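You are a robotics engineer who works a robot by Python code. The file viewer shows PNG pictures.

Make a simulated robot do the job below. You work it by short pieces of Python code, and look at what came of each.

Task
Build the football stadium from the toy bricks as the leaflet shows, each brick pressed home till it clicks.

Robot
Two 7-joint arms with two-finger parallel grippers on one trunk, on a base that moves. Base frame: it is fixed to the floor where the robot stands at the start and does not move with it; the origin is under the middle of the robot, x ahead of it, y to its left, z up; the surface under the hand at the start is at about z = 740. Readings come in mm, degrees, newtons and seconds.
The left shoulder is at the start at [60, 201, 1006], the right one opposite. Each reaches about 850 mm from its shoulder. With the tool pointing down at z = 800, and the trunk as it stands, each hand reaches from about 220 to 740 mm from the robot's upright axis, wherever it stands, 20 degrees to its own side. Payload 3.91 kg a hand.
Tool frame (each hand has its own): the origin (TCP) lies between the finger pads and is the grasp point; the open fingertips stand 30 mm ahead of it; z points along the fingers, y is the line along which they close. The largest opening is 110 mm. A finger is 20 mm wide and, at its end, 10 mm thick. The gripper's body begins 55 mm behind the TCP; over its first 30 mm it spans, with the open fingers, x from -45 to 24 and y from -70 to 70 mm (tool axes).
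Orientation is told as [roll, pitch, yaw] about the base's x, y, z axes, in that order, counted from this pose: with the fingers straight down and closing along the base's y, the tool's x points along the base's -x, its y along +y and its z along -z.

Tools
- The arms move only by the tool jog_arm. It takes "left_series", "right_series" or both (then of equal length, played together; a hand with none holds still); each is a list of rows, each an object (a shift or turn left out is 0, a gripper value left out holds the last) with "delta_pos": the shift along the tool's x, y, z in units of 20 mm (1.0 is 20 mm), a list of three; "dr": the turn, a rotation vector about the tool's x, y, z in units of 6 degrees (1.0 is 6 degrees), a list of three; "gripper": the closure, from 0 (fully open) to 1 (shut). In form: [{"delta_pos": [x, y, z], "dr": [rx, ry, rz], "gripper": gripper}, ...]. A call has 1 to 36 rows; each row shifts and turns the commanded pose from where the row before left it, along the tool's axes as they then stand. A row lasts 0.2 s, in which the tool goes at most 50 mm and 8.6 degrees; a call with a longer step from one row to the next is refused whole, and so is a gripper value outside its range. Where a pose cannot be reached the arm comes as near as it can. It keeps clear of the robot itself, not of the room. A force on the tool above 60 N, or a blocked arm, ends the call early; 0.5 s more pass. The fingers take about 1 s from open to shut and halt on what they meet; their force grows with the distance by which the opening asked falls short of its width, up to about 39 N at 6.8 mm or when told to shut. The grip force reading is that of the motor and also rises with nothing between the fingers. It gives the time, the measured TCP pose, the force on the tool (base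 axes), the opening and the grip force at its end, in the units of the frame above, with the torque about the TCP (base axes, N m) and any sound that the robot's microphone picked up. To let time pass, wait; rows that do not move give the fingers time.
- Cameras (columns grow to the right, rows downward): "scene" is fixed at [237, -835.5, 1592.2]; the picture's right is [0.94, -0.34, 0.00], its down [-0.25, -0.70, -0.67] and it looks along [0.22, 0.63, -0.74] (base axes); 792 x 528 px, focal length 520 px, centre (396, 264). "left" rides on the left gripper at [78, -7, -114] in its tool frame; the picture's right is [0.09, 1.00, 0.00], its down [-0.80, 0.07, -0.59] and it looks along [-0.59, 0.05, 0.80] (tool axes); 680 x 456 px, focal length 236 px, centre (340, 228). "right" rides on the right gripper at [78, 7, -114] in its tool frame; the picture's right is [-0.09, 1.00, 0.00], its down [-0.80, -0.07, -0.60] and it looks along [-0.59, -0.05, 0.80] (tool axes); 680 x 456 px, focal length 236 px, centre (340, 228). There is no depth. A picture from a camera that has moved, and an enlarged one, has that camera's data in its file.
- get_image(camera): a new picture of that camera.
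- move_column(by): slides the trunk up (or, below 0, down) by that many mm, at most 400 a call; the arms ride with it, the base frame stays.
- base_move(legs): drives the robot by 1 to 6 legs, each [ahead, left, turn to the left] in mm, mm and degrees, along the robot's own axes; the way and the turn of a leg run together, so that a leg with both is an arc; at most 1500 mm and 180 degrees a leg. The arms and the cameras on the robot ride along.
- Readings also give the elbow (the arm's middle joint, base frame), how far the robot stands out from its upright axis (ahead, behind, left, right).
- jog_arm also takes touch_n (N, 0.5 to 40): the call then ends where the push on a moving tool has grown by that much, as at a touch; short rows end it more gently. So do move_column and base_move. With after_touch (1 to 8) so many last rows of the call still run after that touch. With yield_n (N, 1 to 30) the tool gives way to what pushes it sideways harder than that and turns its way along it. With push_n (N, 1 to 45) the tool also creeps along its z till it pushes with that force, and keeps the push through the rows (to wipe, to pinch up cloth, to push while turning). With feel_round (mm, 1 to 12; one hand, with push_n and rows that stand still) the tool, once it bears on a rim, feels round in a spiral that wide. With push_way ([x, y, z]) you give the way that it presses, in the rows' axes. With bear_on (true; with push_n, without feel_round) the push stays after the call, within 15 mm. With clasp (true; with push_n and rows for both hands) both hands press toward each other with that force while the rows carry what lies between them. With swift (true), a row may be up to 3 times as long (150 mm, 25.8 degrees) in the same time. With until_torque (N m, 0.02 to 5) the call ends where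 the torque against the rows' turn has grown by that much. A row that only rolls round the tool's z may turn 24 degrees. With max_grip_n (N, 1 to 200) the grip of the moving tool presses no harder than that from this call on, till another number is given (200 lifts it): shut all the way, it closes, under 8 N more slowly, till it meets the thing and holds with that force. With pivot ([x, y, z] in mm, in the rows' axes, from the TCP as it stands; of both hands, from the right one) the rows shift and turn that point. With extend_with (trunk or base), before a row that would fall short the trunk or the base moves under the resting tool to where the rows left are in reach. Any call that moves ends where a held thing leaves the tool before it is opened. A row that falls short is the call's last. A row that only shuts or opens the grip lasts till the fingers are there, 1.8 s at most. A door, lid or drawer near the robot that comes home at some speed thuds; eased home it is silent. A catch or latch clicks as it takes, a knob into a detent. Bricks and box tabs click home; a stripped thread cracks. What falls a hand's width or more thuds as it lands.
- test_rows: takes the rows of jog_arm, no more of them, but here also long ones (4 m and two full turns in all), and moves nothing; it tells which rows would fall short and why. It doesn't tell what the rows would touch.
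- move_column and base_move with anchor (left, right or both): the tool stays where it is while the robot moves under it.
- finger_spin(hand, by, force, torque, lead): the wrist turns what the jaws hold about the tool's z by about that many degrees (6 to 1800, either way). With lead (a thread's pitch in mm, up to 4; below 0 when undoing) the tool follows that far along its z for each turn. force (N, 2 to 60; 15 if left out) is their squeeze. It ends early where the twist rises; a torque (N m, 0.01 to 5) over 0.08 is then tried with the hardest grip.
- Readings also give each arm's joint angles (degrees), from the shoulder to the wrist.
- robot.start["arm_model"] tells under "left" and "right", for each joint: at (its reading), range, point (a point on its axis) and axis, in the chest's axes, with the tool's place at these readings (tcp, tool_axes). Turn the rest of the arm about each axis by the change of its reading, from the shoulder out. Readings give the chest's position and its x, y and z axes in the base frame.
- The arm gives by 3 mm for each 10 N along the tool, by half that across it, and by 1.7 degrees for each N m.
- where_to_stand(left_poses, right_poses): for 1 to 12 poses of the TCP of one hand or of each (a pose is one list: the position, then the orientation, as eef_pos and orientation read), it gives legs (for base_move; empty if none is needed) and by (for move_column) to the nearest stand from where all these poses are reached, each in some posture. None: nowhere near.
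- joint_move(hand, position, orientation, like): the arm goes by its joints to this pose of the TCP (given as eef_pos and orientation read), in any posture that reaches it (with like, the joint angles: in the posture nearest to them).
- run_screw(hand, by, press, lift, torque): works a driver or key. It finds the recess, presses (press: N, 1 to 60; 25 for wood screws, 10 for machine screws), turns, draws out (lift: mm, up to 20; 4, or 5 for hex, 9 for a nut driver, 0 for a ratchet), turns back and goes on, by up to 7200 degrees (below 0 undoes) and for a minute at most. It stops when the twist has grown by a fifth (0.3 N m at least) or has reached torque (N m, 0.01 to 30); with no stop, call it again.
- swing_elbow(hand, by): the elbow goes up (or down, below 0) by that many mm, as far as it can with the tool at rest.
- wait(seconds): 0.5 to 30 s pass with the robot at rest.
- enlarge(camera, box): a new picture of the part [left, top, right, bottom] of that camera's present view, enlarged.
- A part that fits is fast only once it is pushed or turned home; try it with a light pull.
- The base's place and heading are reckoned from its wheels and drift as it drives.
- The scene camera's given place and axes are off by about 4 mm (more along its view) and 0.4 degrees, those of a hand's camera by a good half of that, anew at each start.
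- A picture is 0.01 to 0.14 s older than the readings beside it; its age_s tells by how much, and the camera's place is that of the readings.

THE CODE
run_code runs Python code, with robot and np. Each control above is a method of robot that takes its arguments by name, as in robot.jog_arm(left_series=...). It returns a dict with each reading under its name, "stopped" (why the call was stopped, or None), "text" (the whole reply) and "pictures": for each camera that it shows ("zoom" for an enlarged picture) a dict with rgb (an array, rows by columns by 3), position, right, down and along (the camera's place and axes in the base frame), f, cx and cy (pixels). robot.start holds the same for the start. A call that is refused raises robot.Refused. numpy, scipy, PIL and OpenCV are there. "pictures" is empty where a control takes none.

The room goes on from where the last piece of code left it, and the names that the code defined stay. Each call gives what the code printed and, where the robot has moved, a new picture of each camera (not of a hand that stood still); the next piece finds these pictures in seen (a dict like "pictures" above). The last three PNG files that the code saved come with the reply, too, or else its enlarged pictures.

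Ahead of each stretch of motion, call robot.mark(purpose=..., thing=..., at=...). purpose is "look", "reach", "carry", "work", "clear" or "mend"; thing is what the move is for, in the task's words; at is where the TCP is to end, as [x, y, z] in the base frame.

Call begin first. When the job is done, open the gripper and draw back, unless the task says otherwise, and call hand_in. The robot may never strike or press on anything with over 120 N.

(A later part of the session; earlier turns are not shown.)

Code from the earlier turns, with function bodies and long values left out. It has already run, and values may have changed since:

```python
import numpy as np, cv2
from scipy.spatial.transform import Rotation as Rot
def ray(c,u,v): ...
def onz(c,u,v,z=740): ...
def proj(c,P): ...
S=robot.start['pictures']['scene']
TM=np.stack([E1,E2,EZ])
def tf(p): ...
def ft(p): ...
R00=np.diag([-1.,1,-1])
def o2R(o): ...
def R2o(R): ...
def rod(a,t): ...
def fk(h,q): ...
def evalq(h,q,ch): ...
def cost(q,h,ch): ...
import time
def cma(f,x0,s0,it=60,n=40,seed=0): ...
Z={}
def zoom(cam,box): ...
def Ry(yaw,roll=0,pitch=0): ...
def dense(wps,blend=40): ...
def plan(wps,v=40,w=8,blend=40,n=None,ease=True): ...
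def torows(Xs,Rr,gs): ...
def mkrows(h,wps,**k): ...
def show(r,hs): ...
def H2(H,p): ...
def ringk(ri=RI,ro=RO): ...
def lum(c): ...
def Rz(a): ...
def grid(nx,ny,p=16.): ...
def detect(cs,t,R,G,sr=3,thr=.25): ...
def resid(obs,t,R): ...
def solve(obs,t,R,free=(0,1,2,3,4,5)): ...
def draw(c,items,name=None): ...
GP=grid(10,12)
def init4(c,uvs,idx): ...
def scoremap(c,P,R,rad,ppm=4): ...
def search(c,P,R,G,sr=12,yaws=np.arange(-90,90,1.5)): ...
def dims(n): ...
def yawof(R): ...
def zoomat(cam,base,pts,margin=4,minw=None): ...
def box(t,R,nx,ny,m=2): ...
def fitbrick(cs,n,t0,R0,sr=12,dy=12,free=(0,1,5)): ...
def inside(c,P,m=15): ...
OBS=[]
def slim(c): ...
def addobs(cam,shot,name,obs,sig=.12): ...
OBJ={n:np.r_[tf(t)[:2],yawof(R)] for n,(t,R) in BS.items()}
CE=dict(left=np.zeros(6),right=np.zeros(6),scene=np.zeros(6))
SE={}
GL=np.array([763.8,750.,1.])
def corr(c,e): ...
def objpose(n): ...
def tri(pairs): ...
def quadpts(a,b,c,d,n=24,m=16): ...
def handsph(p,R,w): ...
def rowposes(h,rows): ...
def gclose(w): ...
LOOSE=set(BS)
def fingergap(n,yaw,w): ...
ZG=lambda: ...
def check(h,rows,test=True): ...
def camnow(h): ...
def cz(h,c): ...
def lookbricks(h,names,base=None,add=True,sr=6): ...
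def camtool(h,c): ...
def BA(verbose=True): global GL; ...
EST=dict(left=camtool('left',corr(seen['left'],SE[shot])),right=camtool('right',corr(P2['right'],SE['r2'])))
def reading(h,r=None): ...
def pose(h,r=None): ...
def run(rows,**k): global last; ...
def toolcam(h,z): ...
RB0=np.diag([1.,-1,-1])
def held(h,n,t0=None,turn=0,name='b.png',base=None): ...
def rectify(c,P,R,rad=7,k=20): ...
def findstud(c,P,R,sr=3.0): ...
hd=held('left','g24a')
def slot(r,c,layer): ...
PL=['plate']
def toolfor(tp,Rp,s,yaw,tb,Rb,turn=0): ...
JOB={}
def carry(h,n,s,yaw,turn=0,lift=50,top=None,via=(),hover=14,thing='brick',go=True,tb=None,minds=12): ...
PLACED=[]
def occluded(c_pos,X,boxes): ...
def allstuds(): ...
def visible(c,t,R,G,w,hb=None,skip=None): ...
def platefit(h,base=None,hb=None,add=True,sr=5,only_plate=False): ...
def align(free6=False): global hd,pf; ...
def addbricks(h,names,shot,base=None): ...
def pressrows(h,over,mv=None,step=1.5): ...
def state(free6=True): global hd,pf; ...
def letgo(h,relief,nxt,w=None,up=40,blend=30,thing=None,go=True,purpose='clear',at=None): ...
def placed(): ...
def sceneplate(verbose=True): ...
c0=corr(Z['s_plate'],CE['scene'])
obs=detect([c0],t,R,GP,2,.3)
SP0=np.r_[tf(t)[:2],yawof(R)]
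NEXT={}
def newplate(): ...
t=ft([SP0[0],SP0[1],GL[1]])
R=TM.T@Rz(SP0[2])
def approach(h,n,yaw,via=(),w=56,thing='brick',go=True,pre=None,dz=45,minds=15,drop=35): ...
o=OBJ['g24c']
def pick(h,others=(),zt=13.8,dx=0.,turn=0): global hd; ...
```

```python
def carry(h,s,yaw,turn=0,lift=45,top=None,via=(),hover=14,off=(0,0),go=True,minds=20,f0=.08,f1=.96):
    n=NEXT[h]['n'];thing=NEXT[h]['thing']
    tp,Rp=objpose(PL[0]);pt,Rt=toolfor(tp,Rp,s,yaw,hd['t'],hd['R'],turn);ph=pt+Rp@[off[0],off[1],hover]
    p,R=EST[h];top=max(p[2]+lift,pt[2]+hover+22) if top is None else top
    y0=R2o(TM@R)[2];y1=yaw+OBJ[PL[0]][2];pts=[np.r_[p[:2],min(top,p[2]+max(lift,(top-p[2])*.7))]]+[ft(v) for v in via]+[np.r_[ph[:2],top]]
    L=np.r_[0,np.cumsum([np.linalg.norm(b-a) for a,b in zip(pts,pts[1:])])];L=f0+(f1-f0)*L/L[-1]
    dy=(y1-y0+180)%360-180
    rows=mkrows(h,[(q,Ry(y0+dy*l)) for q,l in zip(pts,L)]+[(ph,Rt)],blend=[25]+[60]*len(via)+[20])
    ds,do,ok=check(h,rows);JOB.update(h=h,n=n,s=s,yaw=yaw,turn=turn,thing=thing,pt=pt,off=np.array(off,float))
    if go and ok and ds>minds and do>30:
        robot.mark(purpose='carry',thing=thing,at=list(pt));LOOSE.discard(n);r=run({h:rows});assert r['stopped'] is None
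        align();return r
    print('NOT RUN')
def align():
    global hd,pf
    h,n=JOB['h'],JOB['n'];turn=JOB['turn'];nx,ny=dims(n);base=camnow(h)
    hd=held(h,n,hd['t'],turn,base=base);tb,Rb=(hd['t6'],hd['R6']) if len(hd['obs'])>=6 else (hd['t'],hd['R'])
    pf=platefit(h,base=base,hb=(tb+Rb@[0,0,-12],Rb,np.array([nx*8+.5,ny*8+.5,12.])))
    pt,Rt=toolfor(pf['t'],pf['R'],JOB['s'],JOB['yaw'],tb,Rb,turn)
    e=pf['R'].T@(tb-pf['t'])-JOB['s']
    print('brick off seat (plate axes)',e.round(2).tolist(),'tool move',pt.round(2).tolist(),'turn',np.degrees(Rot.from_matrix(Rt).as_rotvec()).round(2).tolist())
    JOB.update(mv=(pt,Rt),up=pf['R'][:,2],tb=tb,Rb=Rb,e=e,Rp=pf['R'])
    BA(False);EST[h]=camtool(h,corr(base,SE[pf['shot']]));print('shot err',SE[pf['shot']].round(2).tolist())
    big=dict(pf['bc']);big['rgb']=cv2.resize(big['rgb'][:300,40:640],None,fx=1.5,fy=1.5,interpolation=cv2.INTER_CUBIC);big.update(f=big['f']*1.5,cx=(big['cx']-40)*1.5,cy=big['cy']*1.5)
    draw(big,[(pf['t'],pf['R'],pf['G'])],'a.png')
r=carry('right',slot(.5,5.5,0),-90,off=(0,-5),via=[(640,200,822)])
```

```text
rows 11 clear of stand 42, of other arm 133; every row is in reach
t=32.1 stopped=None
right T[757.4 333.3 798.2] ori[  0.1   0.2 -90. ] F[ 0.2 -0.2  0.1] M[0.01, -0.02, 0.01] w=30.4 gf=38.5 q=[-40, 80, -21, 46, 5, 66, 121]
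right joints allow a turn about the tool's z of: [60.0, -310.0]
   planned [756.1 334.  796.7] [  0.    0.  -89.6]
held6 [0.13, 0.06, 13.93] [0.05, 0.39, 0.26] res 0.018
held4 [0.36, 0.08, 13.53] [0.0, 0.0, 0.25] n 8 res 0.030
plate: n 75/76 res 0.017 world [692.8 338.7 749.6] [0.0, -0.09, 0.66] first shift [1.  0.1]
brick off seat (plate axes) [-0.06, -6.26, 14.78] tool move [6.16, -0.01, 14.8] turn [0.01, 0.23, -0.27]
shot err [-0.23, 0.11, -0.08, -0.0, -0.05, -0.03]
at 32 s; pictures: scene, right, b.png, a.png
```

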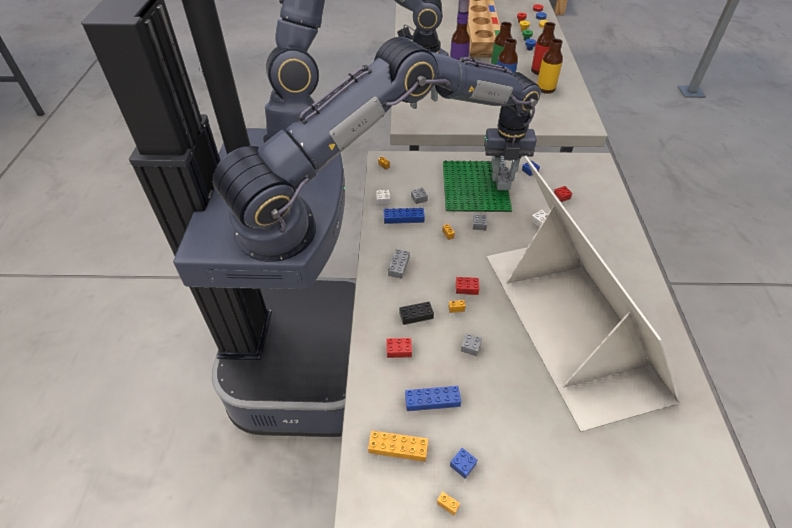

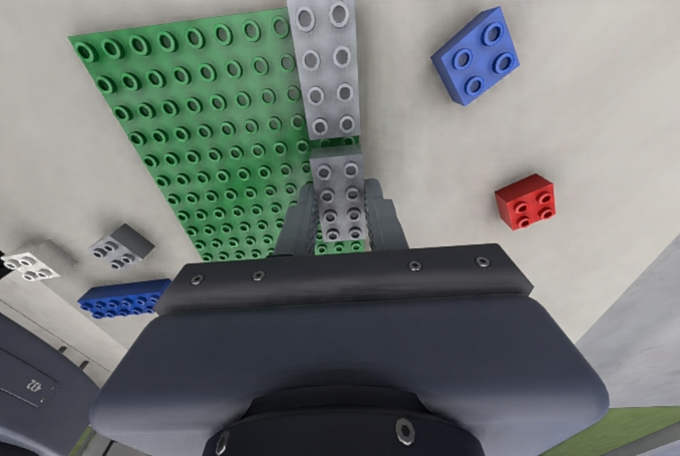

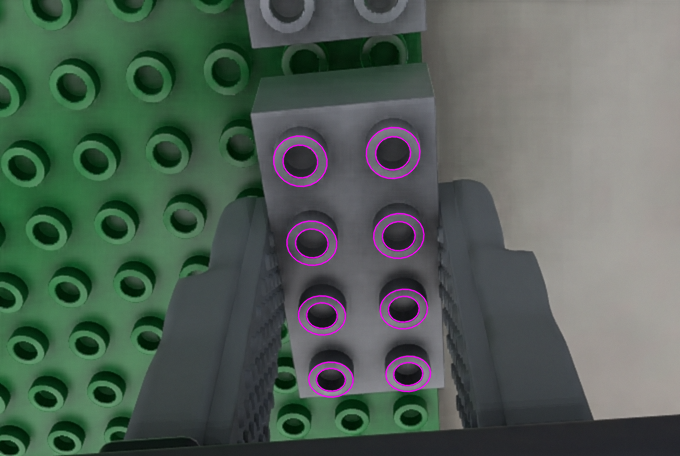

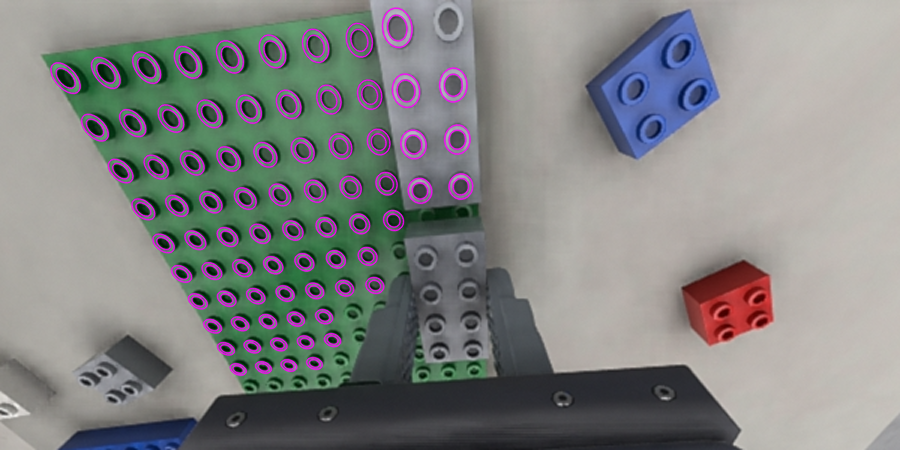

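```python
def press(over,touch=40,step=2.,bias=.15):
    h=JOB['h'];pt,Rt=JOB['mv'];up=JOB['up'];H0=-(pt@up);off=JOB['off'];b=np.zeros(3)
    if np.linalg.norm(off)>0: b=JOB['Rp']@np.r_[off/np.linalg.norm(off)*bias,0]
    assert np.linalg.norm(pt+up*H0)<9 and Rot.from_matrix(Rt).magnitude()<np.radians(3)
    lat=pt+up*H0;Xs=[np.zeros(3),lat*.85+b-up*(H0-8.5)*.55,pt+b+up*8,pt+b+up*6]
    n=int(np.ceil((4+over)/step));Xs+=[pt+b+up*x for x in np.linspace(4,-over,n+1)]
    rows=torows(np.array(Xs),np.array([np.eye(3)]+[Rt]*(len(Xs)-1)),np.ones(len(Xs)))+[dict(gripper=1.)]*2
    robot.mark(purpose='work',thing='press the '+JOB['thing']+' home',at=list(JOB['pt']))
    p,R=EST[h];JOB['seat']=p+R@pt
    r=run({h:rows},touch_n=touch);state();return r
def state():
    global hd,pf
    h,n=JOB['h'],JOB['n'];turn=JOB['turn'];nx,ny=dims(n);base=camnow(h)
    hd=held(h,n,hd['t'],turn,base=base);tb,Rb=hd['t'],hd['R']
    pf=platefit(h,base=base,hb=(tb+Rb@[0,0,-12],Rb,np.array([nx*8+.5,ny*8+.5,12.])),add=False)
    Rw=pf['R']@Rz(JOB['yaw'])@R00@RB0@Rz(turn)
    t3,R3=solve(hd['obs'],pf['t']+pf['R']@JOB['s'],Rw,(0,1,2,5) if len(hd['obs'])>=4 else (2,))
    for nm,a,b in(('free',hd['t6'],hd['R6']),('level',t3,R3)):
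        print('brick off seat',nm,(pf['R'].T@(a-pf['t'])-JOB['s']).round(2).tolist(),Rot.from_matrix(pf['R'].T@b@Rw.T@pf['R']).as_euler('xyz',degrees=True).round(2).tolist())
r=press(12)
```

```text
t=35.1 stopped=None
right T[757.  341.3 783.4] ori[  0.2   0.1 -89.5] F[-5.  -2.3 23.7] M[-0.06, 0.4, -0.08] w=30.4 gf=38.9 q=[-39, 84, -21, 42, 5, 66, 122]
right joints allow a turn about the tool's z of: [60.0, -310.0]
heard: click
   planned [756.3 339.  771. ] [  0.1   0.4 -89.6]
held6 [0.2, -0.07, 13.74] [0.1, 0.19, 0.22] res 0.014
held4 [0.31, -0.06, 13.55] [0.0, 0.0, 0.22] n 8 res 0.019
plate: n 71/71 res 0.019 world [695.5 338.2 749.7] [-0.01, 0.02, 0.74] first shift [ 3.4 -0.5]
brick off seat free [0.01, 0.03, 0.11] [-0.18, -0.01, 0.01]
brick off seat level [0.02, 0.14, 0.29] [0.0, 0.0, 0.01]
at 35 s; pictures: scene, right, b.png
```

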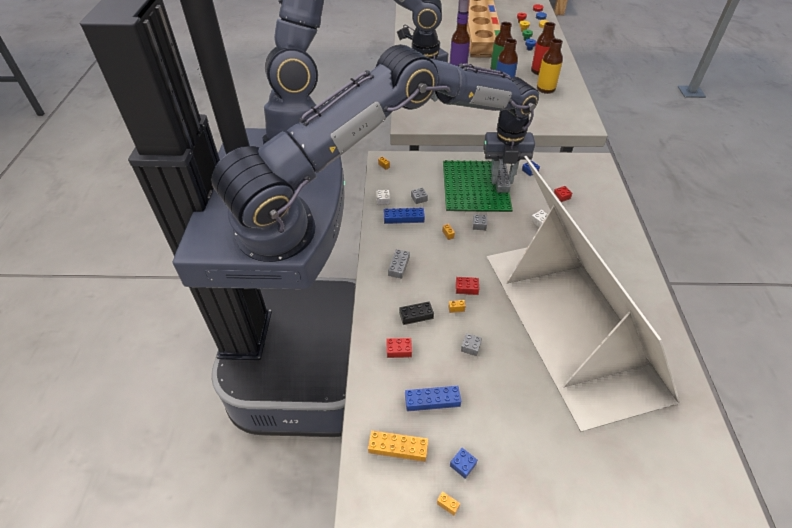

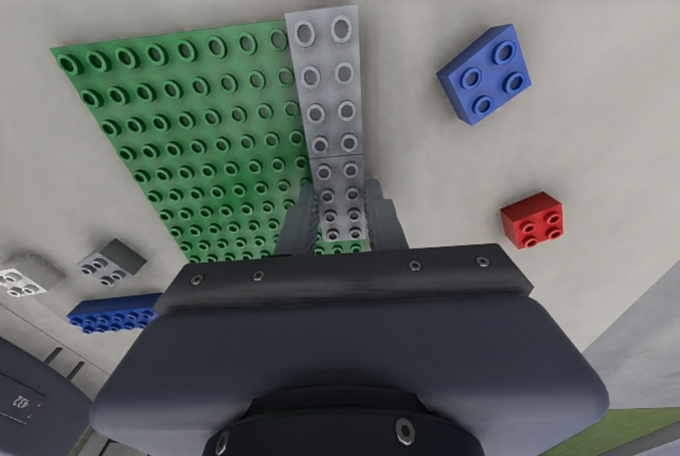

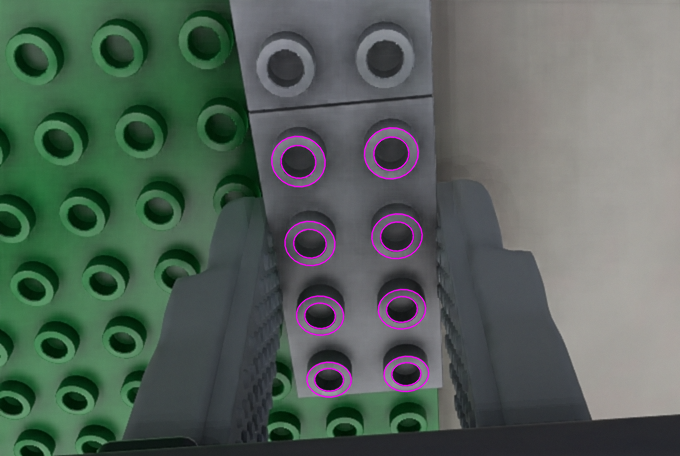

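```python
def nextbrick(h,n,yaw,thing,relief,via=(),up=40,wopen=None,**k):
    placed();return approach(h,n,yaw,via=via,thing=thing,pre=dict(relief=relief,up=up,w=wopen),**k)
o=OBJ['g24b'];r=nextbrick('right','g24b',o[2]-180,'grey 2x4 brick',11,drop=15,dz=40)
newplate()
pick('right',['b26a','k24'])
```

```text
finger gap (np.float64(87.3), 'r23a')
rows 15 clear of stand 83, of other arm 130; every row is in reach
t=36.8 stopped=None
right T[756.9 341.6 783. ] ori[  0.    0.6 -89.6] F[-0.1 -0.4 -0.1] M[-0.03, 0.01, 0.01] w=45.5 gf=0.0 q=[-39, 83, -21, 44, 5, 65, 121]
right joints allow a turn about the tool's z of: [60.0, -310.0]
   planned [756.3 338.9 782. ] [  0.1   0.4 -89.6]
t=39.6 stopped=None
right T[507.   62.8 817.4] ori[   0.3   -0.1 -103.5] F[ 0.3 -0.1  0.6] M[0.0, 0.01, 0.0] w=55.5 gf=0.0 q=[-44, 35, -35, 133, -2, 22, 119]
right joints allow a turn about the tool's z of: [120.0, -350.0]
   planned [506.3  60.6 816.9] [   0.     0.  -103.5]
scene plate [693.22, 339.36, 749.84] 0.72 model [692.27, 338.68, 0.64] 120 120 0.04
g24b [506.4  62.  762.7] d [0.1 1.4 0. ] yaw 76.4 s 0.76 n 8 res 0.02
k24 poor 0.05884806
shot err [0.19, 0.72, 0.31, -0.03, 0.01, -0.0] move [ -1.6  -1.4 -41.2] CE [-0.87, 0.67, -3.94, -0.01, 0.07, -0.02]
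t=41.7 stopped=None
right T[506.6  59.8 777.7] ori[   0.3    0.  -103.5] F[ 1.3 -0.9  1.1] M[0.0, -0.01, 0.03] w=30.4 gf=39.0 q=[-37, 43, -30, 134, 1, 12, 116]
right joints allow a turn about the tool's z of: [120.0, -360.0]
   planned [506.3  60.8 776.5] [   0.     0.  -103.6]
held6 [1.56, 0.05, 13.91] [0.29, 0.21, -0.14] res 0.009
held4 [1.68, 0.06, 13.7] [0.0, 0.0, -0.13] n 8 res 0.021
at 42 s; pictures: scene, right, a.png, b.png
```

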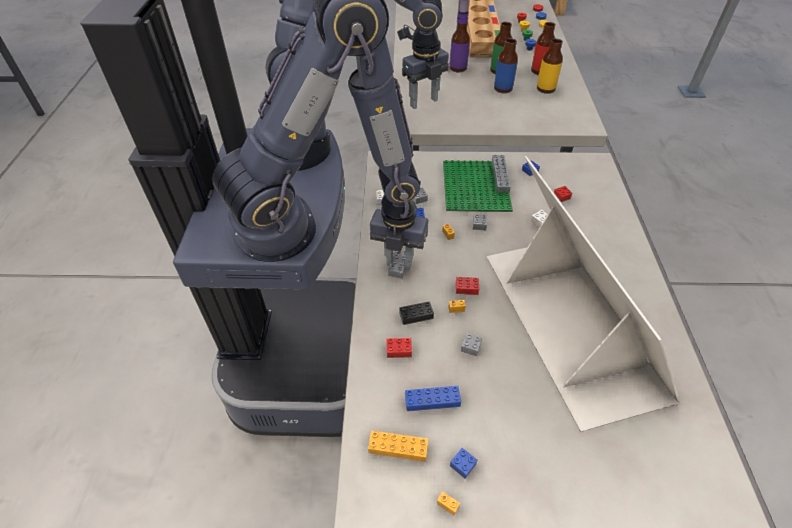

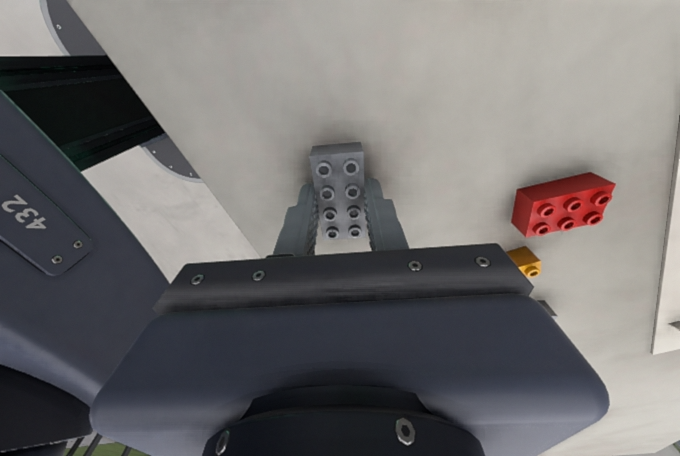

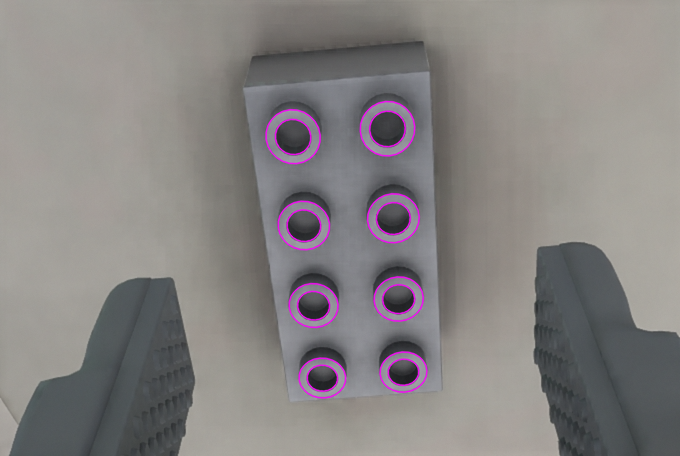

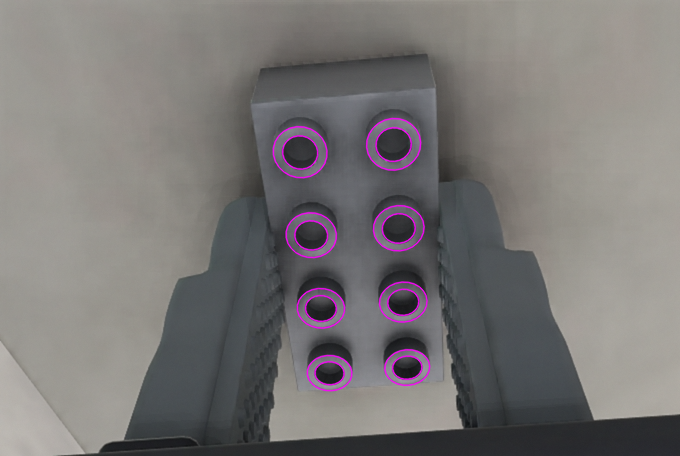

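```python
r=carry('right',slot(.5,9.5,0),-90,off=(0,-4))
```

```text
rows 11 clear of stand 55, of other arm 179; every row is in reach
t=44.4 stopped=None
right T[757.7 269.9 797.7] ori[ -0.    0.2 -89.6] F[-0.2 -0.5 -0.5] M[-0.03, 0.0, -0.02] w=30.4 gf=39.2 q=[-36, 73, -21, 58, 3, 60, 116]
right joints allow a turn about the tool's z of: [70.0, -310.0]
   planned [758.1 270.5 796.8] [ -0.    0.  -89.2]
held6 [1.59, 0.02, 13.85] [0.21, 0.11, -0.15] res 0.011
held4 [1.66, 0.03, 13.74] [0.0, 0.0, -0.13] n 8 res 0.018
plate: n 66/68 res 0.015 world [692.7 338.8 749.8] [0.12, -0.01, 0.69] first shift [-0.4 -0.6]
brick off seat (plate axes) [0.81, -4.25, 15.01] tool move [4.22, -0.87, 15.02] turn [-0.25, 0.02, -0.22]
shot err [0.42, -0.44, -0.51, -0.06, 0.01, 0.01]
at 44 s; pictures: scene, right, b.png, a.png
```

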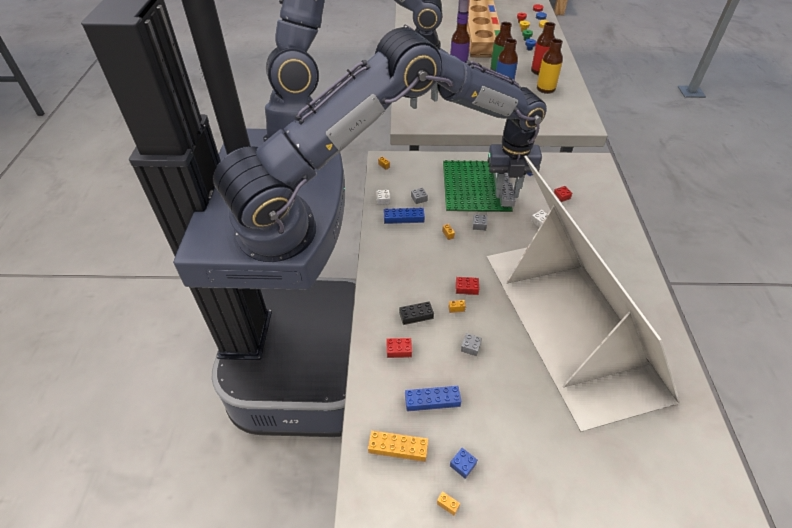

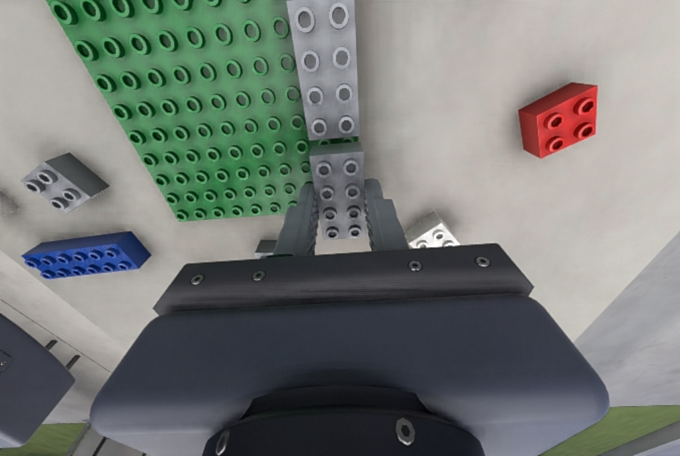

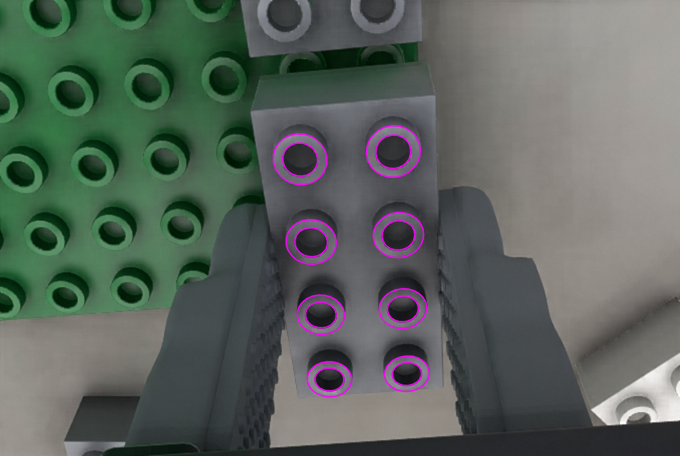

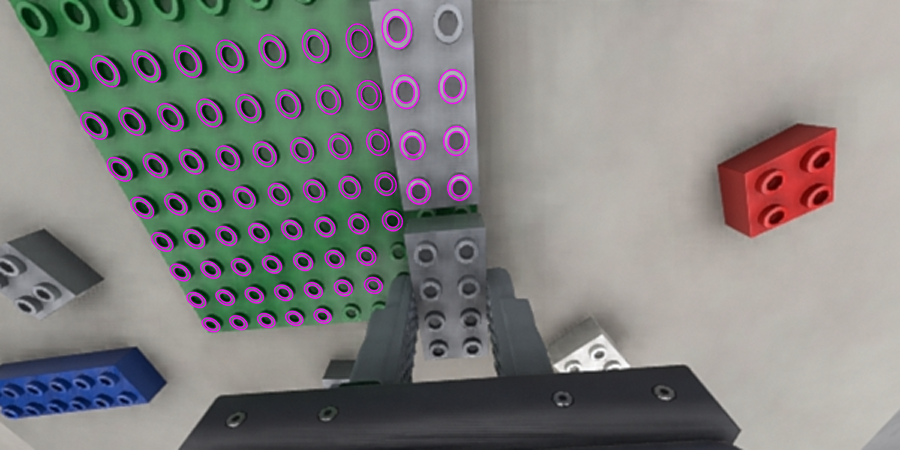

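```python
def seated(r,tol=.6):
    e=pf['R'].T@((hd['t6'] if len(hd['obs'])>=6 else hd['t'])-pf['t'])-JOB['s']
    ok='click' in r['text'] and r['stopped'] is None and np.abs(e[:2]).max()<tol and abs(e[2])<1.0
    print('SEATED' if ok else 'NOT SEATED');return ok
r=press(12)
if seated(r):
    o=OBJ['r23a'];r=nextbrick('right','r23a',o[2]-90,'red 2x3 brick',11,via=[(ft([645,185,835]),None,gclose(65))],w=72,drop=12,dz=40,minds=22)
    newplate()
```

```text
t=47.3 stopped=None
right T[758.8 273.6 783.3] ori[  0.5   0.2 -89.1] F[-4.1 -1.4 25.9] M[-0.14, 0.21, 0.05] w=30.4 gf=39.3 q=[-36, 75, -21, 57, 4, 58, 116]
right joints allow a turn about the tool's z of: [70.0, -310.0]
heard: click
   planned [757.9 274.2 770.9] [  0.2   0.2 -89.2]
held6 [1.62, 0.14, 13.79] [0.3, 0.31, -0.14] res 0.017
held4 [1.79, 0.15, 13.48] [0.0, 0.0, -0.13] n 8 res 0.031
plate: n 67/68 res 0.018 world [694.1 338.2 749.6] [-0.02, 0.05, 0.83] first shift [ 1.1 -1. ]
brick off seat free [-0.03, -0.05, 0.02] [-0.16, -0.17, 0.03]
brick off seat level [-0.02, 0.04, 0.18] [-0.0, 0.0, 0.01]
SEATED
finger gap (np.float64(39.2), 'o12c')
rows 14 clear of stand 38, of other arm 176; every row is in reach
t=48.4 stopped=None
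right T[757.8 273.5 781.2] ori[  0.4   0.1 -89.1] F[-0.7  0.  -0.3] M[-0.01, 0.0, 0.02] w=45.6 gf=0.1 q=[-36, 75, -21, 58, 4, 58, 116]
right joints allow a turn about the tool's z of: [70.0, -310.0]
   planned [757.9 274.2 781.9] [  0.2   0.2 -89.2]
t=51.7 stopped=None
right T[650.2   1.9 816.7] ori[  0.   -0.1 -92. ] F[-0.1 -0.5 -0.8] M[-0.01, -0.02, 0.01] w=74.3 gf=0.1 q=[-22, 41, -28, 105, -4, 37, 95]
right joints allow a turn about the tool's z of: [130.0, -310.0]
   planned [650.7   3.3 816.9] [  0.    0.  -92.3]
scene plate [693.43, 338.65, 749.9] 0.84 model [693.31, 339.25, 0.69] 35 120 0.05
at 52 s; pictures: scene, right, b.png
```

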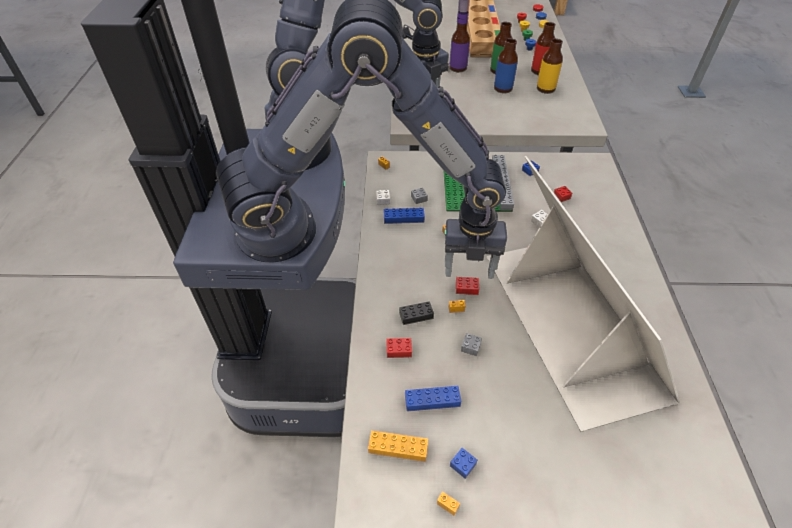

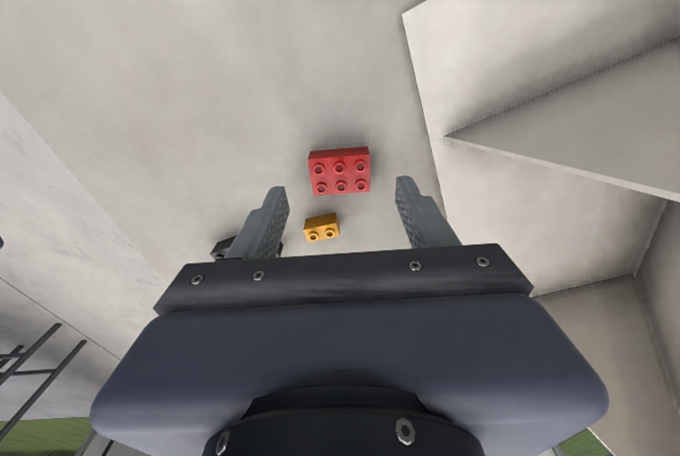

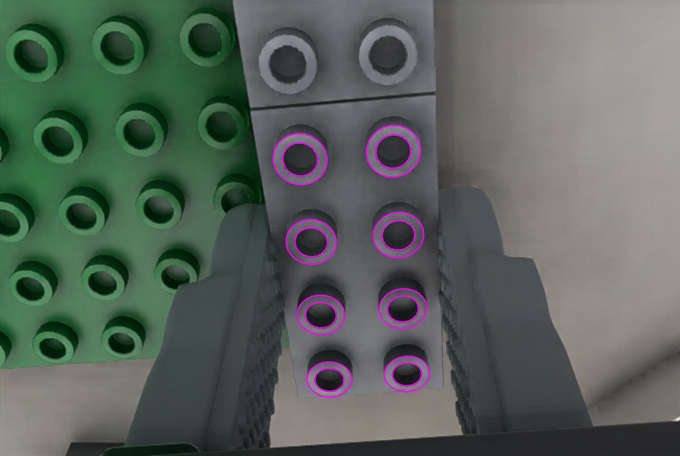

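```python
pick('right',['o12c'],turn=90)
r=carry('right',slot(2.5,2,0),0,turn=90,off=(-4,0),via=[(645,190,822)])
```

```text
r23a [650.6   3.2 762.7] d [-0.1 -0.   0. ] yaw -2.2 s 0.66 n 6 res 0.03
o12c [626.5 -51.3 762.7] d [-0.   0.1  0. ] yaw 7.4 s 0.69 n 2 res 0.02
shot err [0.11, 0.06, -0.27, 0.0, -0.01, 0.02] move [ -0.    1.6 -39.7] CE [-0.74, 0.62, -4.02, -0.03, 0.07, -0.0]
t=54.1 stopped=None
right T[651.4   3.5 778.3] ori[  0.3   0.  -92.5] F[ 0.2 -0.7  1.8] M[0.01, -0.03, -0.02] w=46.4 gf=38.7 q=[-19, 47, -26, 105, -2, 31, 94]
right joints allow a turn about the tool's z of: [130.0, -320.0]
   planned [650.7   3.2 776.5] [  0.    0.  -92.3]
held6 [0.24, 0.14, 14.4] [0.61, 0.03, 0.04] res 0.014
held4 [0.34, 0.14, 14.23] [0.0, 0.0, 0.02] n 6 res 0.035
rows 14 clear of stand 35, of other arm 78; every row is in reach
t=57.4 stopped=None
right T[722. 397. 800.] ori[ 0.  -0.2  0.5] F[-0.3 -0.5  0.4] M[-0.02, -0.02, 0.01] w=46.4 gf=38.8 q=[-38, 83, 0, 40, -17, 70, 46]
right joints allow a turn about the tool's z of: [140.0, -230.0]
   planned [721.  394.9 797.3] [0.  0.  0.8]
held6 [0.21, 0.13, 14.57] [0.52, -0.24, -0.03] res 0.011
held4 [0.31, 0.14, 14.4] [0.0, 0.0, 0.06] n 6 res 0.032
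plate: n 83/85 res 0.022 world [692.5 337.9 750.6] [-0.1, -0.02, 0.71] first shift [-0.9 -0.9]
brick off seat (plate axes) [-1.17, 2.19, 15.18] tool move [-1.3, -2.25, 15.18] turn [-0.14, 0.72, -0.13]
shot err [0.25, 0.07, 0.66, 0.01, 0.11, -0.04]
at 57 s; pictures: scene, right, b.png, a.png
```

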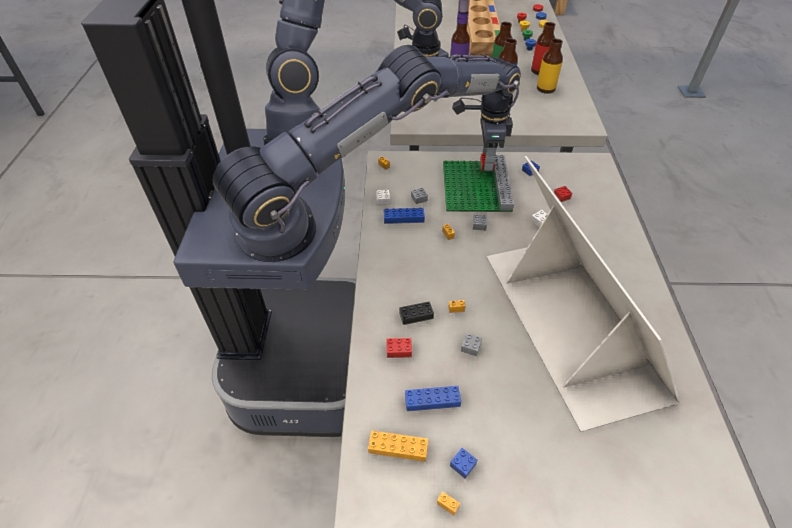

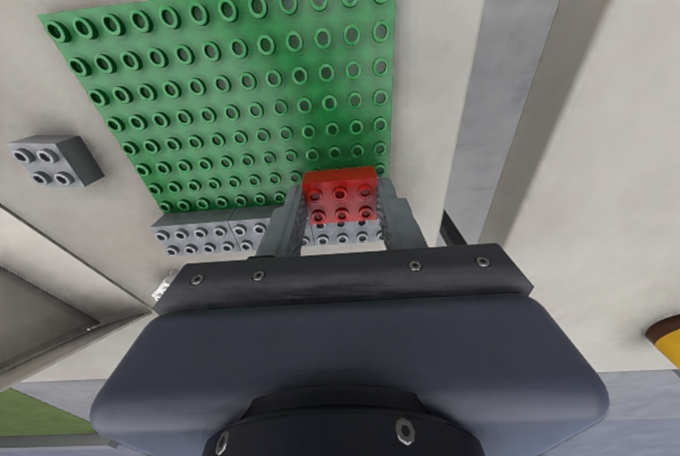

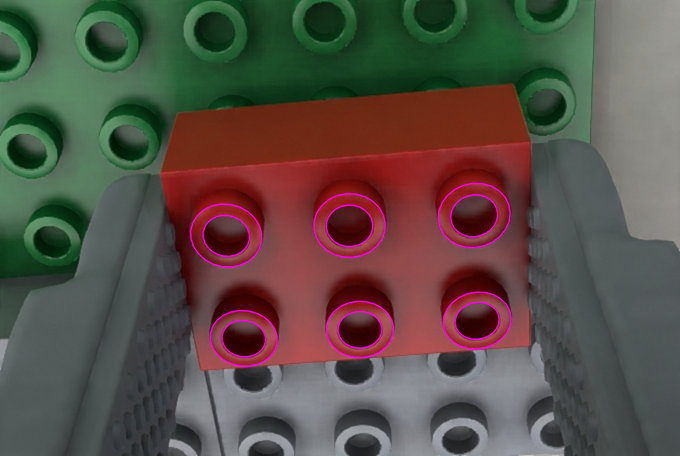

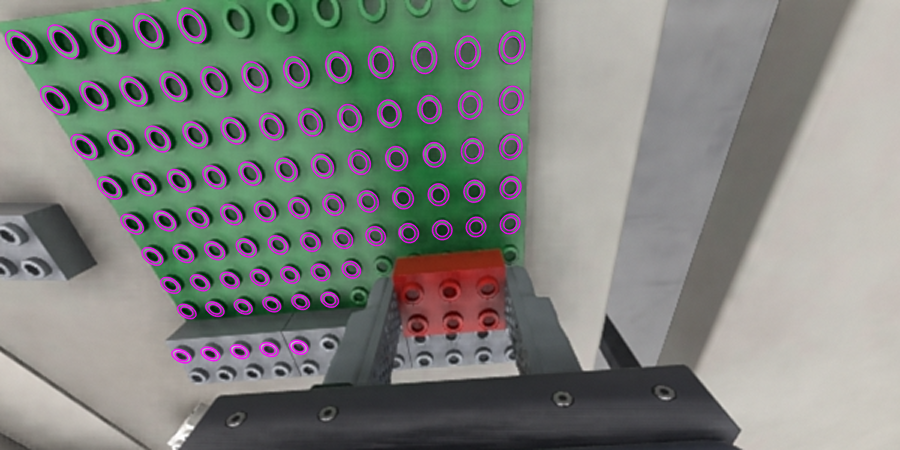

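```python
r=press(10)
if seated(r):
    o=OBJ['r23b'];r=nextbrick('right','r23b',o[2]-90,'red 2x3 brick',9,via=[(ft([610,200,840]),Ry(-30),gclose(68))],w=72,drop=12,dz=40,minds=22)
    newplate()
```

```text
t=60.1 stopped=None
right T[723.5 393.  788.5] ori[0.2 0.1 0.5] F[-7.8 -1.8 30.2] M[-0.26, 0.07, -0.06] w=46.4 gf=38.9 q=[-37, 85, 0, 40, -17, 69, 45]
right joints allow a turn about the tool's z of: [140.0, -230.0]
   planned [724.4 394.7 773.7] [0.2 0.5 0.8]
held6 [0.01, 0.13, 14.64] [0.48, -0.19, -0.0] res 0.005
held4 [0.1, 0.13, 14.49] [0.0, 0.0, 0.07] n 6 res 0.027
plate: n 81/85 res 0.020 world [693.9 338.5 747.6] [-0.01, 0.13, 0.85] first shift [0.  1.3]
brick off seat free [-0.63, -0.91, 4.04] [0.05, -0.47, -0.31]
brick off seat level [-0.71, -0.9, 4.17] [0.0, 0.0, -0.33]
NOT SEATED
at 60 s; pictures: scene, right, b.png
```

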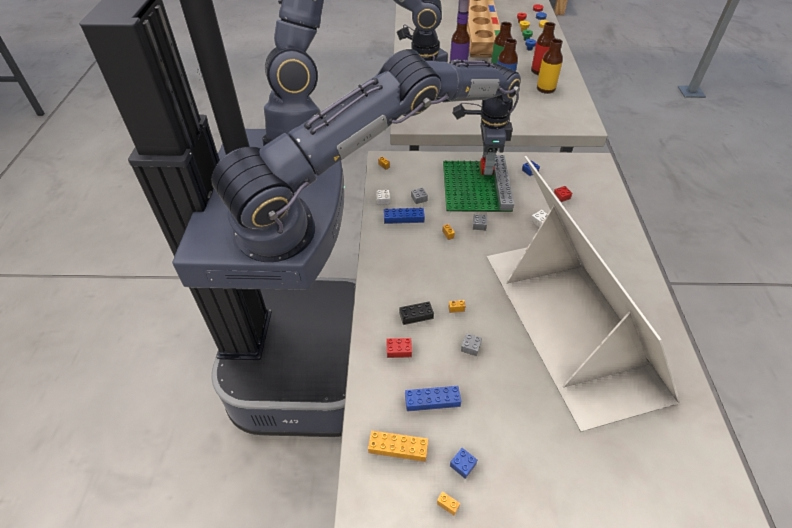

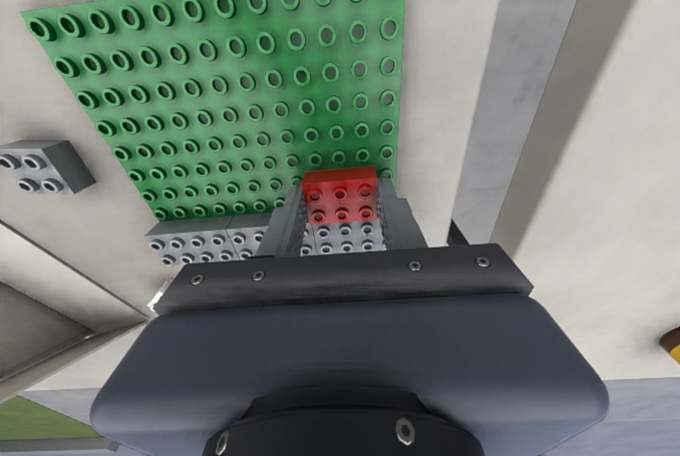

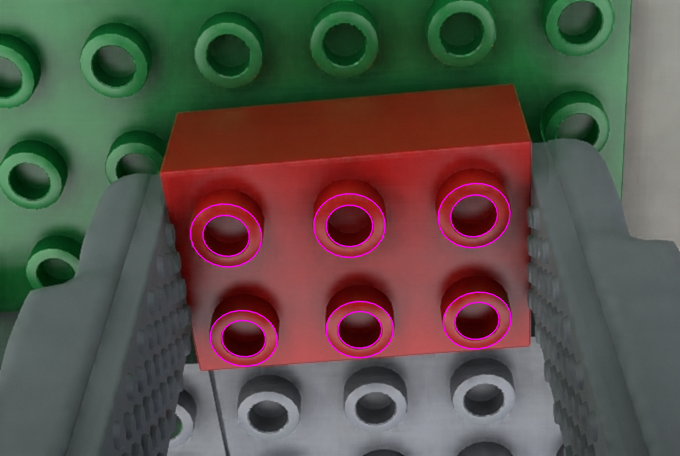

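```python
robot.mark(purpose='mend',thing='red 2x3 brick, re-centre on the studs',at=list(JOB['pt']+[0,0,6]))
r=run(dict(right=[dict(delta_pos=[0,0,-.4],gripper=1.)]*2))
def peek():
    global pf
    h=JOB['h'];nx,ny=dims(JOB['n']);tb,Rb=JOB['tb'],JOB['Rb']
    pf=platefit(h,base=camnow(h),hb=(tb+Rb@[0,0,-12],Rb,np.array([nx*8+.5,ny*8+.5,12.])),add=False);print('  off',(pf['R'].T@(tb-pf['t'])-JOB['s']).round(2).tolist())
peek();time.sleep(1.5);peek()
align()
```

```text
t=61.0 stopped=None
right T[724.6 394.2 789.6] ori[0.4 0.5 0.7] F[ 0.4 -0.8 -0.3] M[0.0, 0.0, 0.01] w=46.4 gf=38.8 q=[-37, 84, 1, 40, -17, 69, 45]
right joints allow a turn about the tool's z of: [140.0, -230.0]
   planned [724.6 394.6 789.7] [0.2 0.5 0.8]
plate: n 79/81 res 0.020 world [693.7 338.  750.1] [0.07, -0.01, 0.82] first shift [ 0.4 -0.3]
  off [-0.41, -1.1, 4.46]
plate: n 79/81 res 0.020 world [693.7 338.  750.1] [0.07, -0.01, 0.82] first shift [ 0.4 -0.3]
  off [-0.41, -1.1, 4.46]
held6 [0.03, 0.14, 14.6] [0.44, -0.14, 0.03] res 0.008
held4 [0.12, 0.15, 14.45] [0.0, 0.0, 0.08] n 6 res 0.026
plate: n 79/81 res 0.020 world [693.7 338.  750.1] [0.07, -0.01, 0.82] first shift [ 0.4 -0.3]
brick off seat (plate axes) [-0.24, -1.09, 4.42] tool move [-0.25, 1.12, 4.43] turn [0.25, -0.08, -0.08]
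shot err [0.32, -0.35, -0.06, 0.01, -0.03, -0.04]
at 61 s; pictures: scene, b.png, a.png
```

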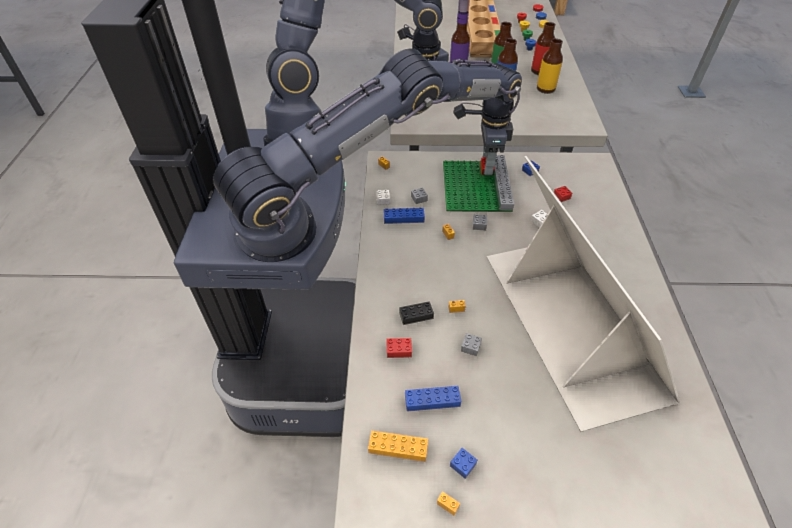

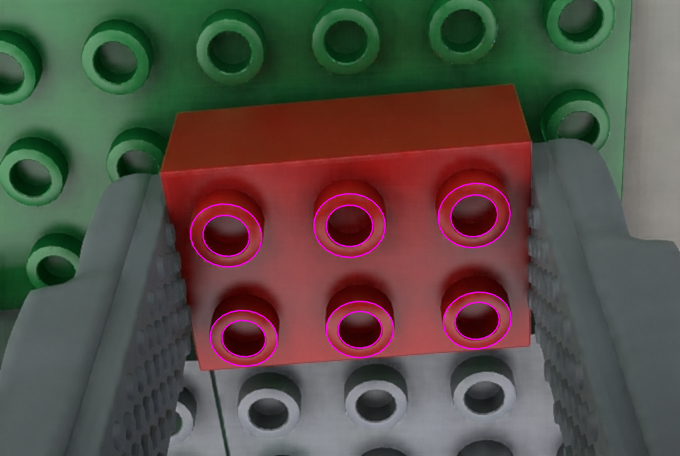

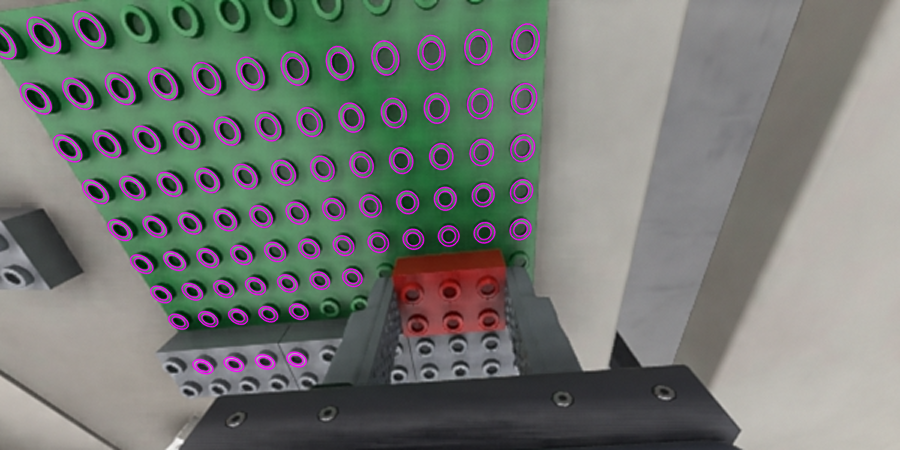

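```python
def press2(over,touch=40,step=2.,purpose='work'):
    "from just above the studs: last correction, then the press"
    h=JOB['h'];pt,Rt=JOB['mv'];up=JOB['up'];H0=-(pt@up)
    Rt=Rot.from_rotvec(Rot.from_matrix(Rt).as_rotvec()*[.5,.5,1]).as_matrix()
    assert np.linalg.norm(pt+up*H0)<3 and Rot.from_matrix(Rt).magnitude()<np.radians(2)
    h1=min(H0,5.2);Xs=[np.zeros(3),pt+up*h1,pt+up*(h1-1.2)]
    n=int(np.ceil((h1-2.5+over)/step));Xs+=[pt+up*x for x in np.linspace(h1-2.5,-over,n+1)]
    rows=torows(np.array(Xs),np.array([np.eye(3)]+[Rt]*(len(Xs)-1)),np.ones(len(Xs)))+[dict(gripper=1.)]*2
    robot.mark(purpose=purpose,thing='press the '+JOB['thing']+' home',at=list(JOB['pt']))
    r=run({h:rows},touch_n=touch);state();return r
r=press2(10)
if seated(r):
    o=OBJ['r23b'];r=nextbrick('right','r23b',o[2]-90,'red 2x3 brick',9,via=[(ft([610,200,840]),Ry(-30),gclose(68))],w=72,drop=12,dz=40,minds=22)
    newplate()
```

```text
t=63.3 stopped=None
right T[724.5 395.5 787.8] ori[-0.1  0.3  0.9] F[-5.4 -0.9 23.6] M[-0.37, 0.13, -0.05] w=46.4 gf=39.0 q=[-38, 86, 0, 38, -17, 70, 45]
right joints allow a turn about the tool's z of: [140.0, -230.0]
   planned [724.8 394.6 773.8] [0.3 0.5 0.8]
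held6 [0.02, 0.22, 14.66] [0.54, -0.22, 0.0] res 0.008
held4 [0.13, 0.22, 14.49] [0.0, 0.0, 0.08] n 6 res 0.032
plate: n 79/81 res 0.019 world [694.7 337.7 750.5] [-0.08, -0.0, 0.85] first shift [ 1.3 -0.8]
brick off seat free [-0.03, 1.11, 3.98] [-0.26, -0.32, 0.13]
brick off seat level [-0.1, 1.11, 4.09] [-0.0, 0.0, 0.23]
NOT SEATED
at 63 s; pictures: scene, b.png
```

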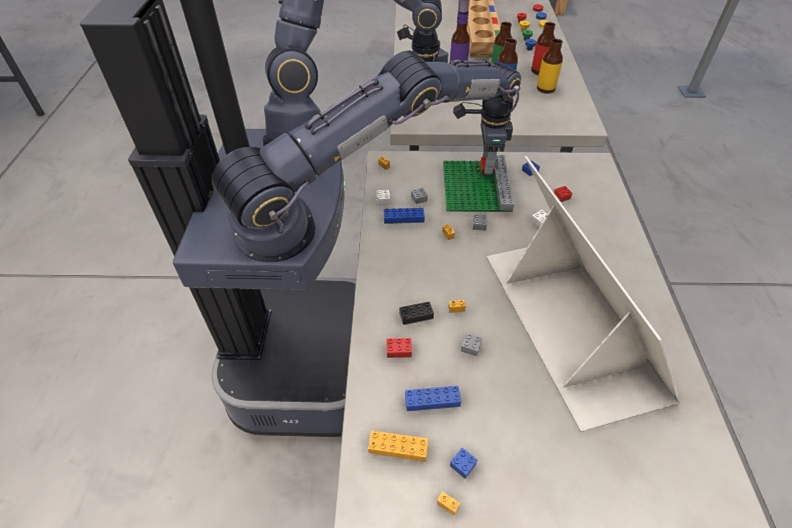

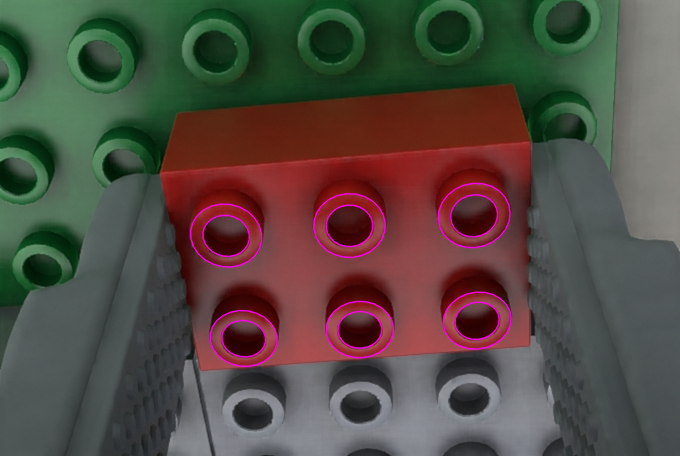

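```python
robot.mark(purpose='mend',thing='red 2x3 brick, slide onto the studs',at=list(JOB['pt']+[0,0,3]))
r=run(dict(right=[dict(delta_pos=[0,0,-.3],gripper=1.)]*2+[dict(delta_pos=[0,-.45/20,0],gripper=1.)]*2+[dict(gripper=1.)]*2))
state()
```

```text
t=64.6 stopped=None
right T[724.1 394.2 787.4] ori[0.3 0.6 0.9] F[1.  0.9 1.4] M[-0.01, 0.02, -0.03] w=46.4 gf=38.9 q=[-37, 85, 0, 39, -17, 69, 45]
right joints allow a turn about the tool's z of: [140.0, -230.0]
   planned [724.9 393.6 785.8] [0.3 0.5 0.8]
held6 [0.03, 0.23, 14.64] [0.54, -0.2, 0.01] res 0.007
held4 [0.13, 0.23, 14.47] [0.0, 0.0, 0.09] n 6 res 0.031
plate: n 82/85 res 0.022 world [693.3 339.4 749.2] [0.06, 0.03, 0.92] first shift [-0.4  1.5]
brick off seat free [0.3, -0.02, 3.55] [-0.01, -0.05, 0.13]
brick off seat level [0.29, -0.02, 3.57] [-0.0, 0.0, 0.13]
at 65 s; pictures: scene, b.png
```

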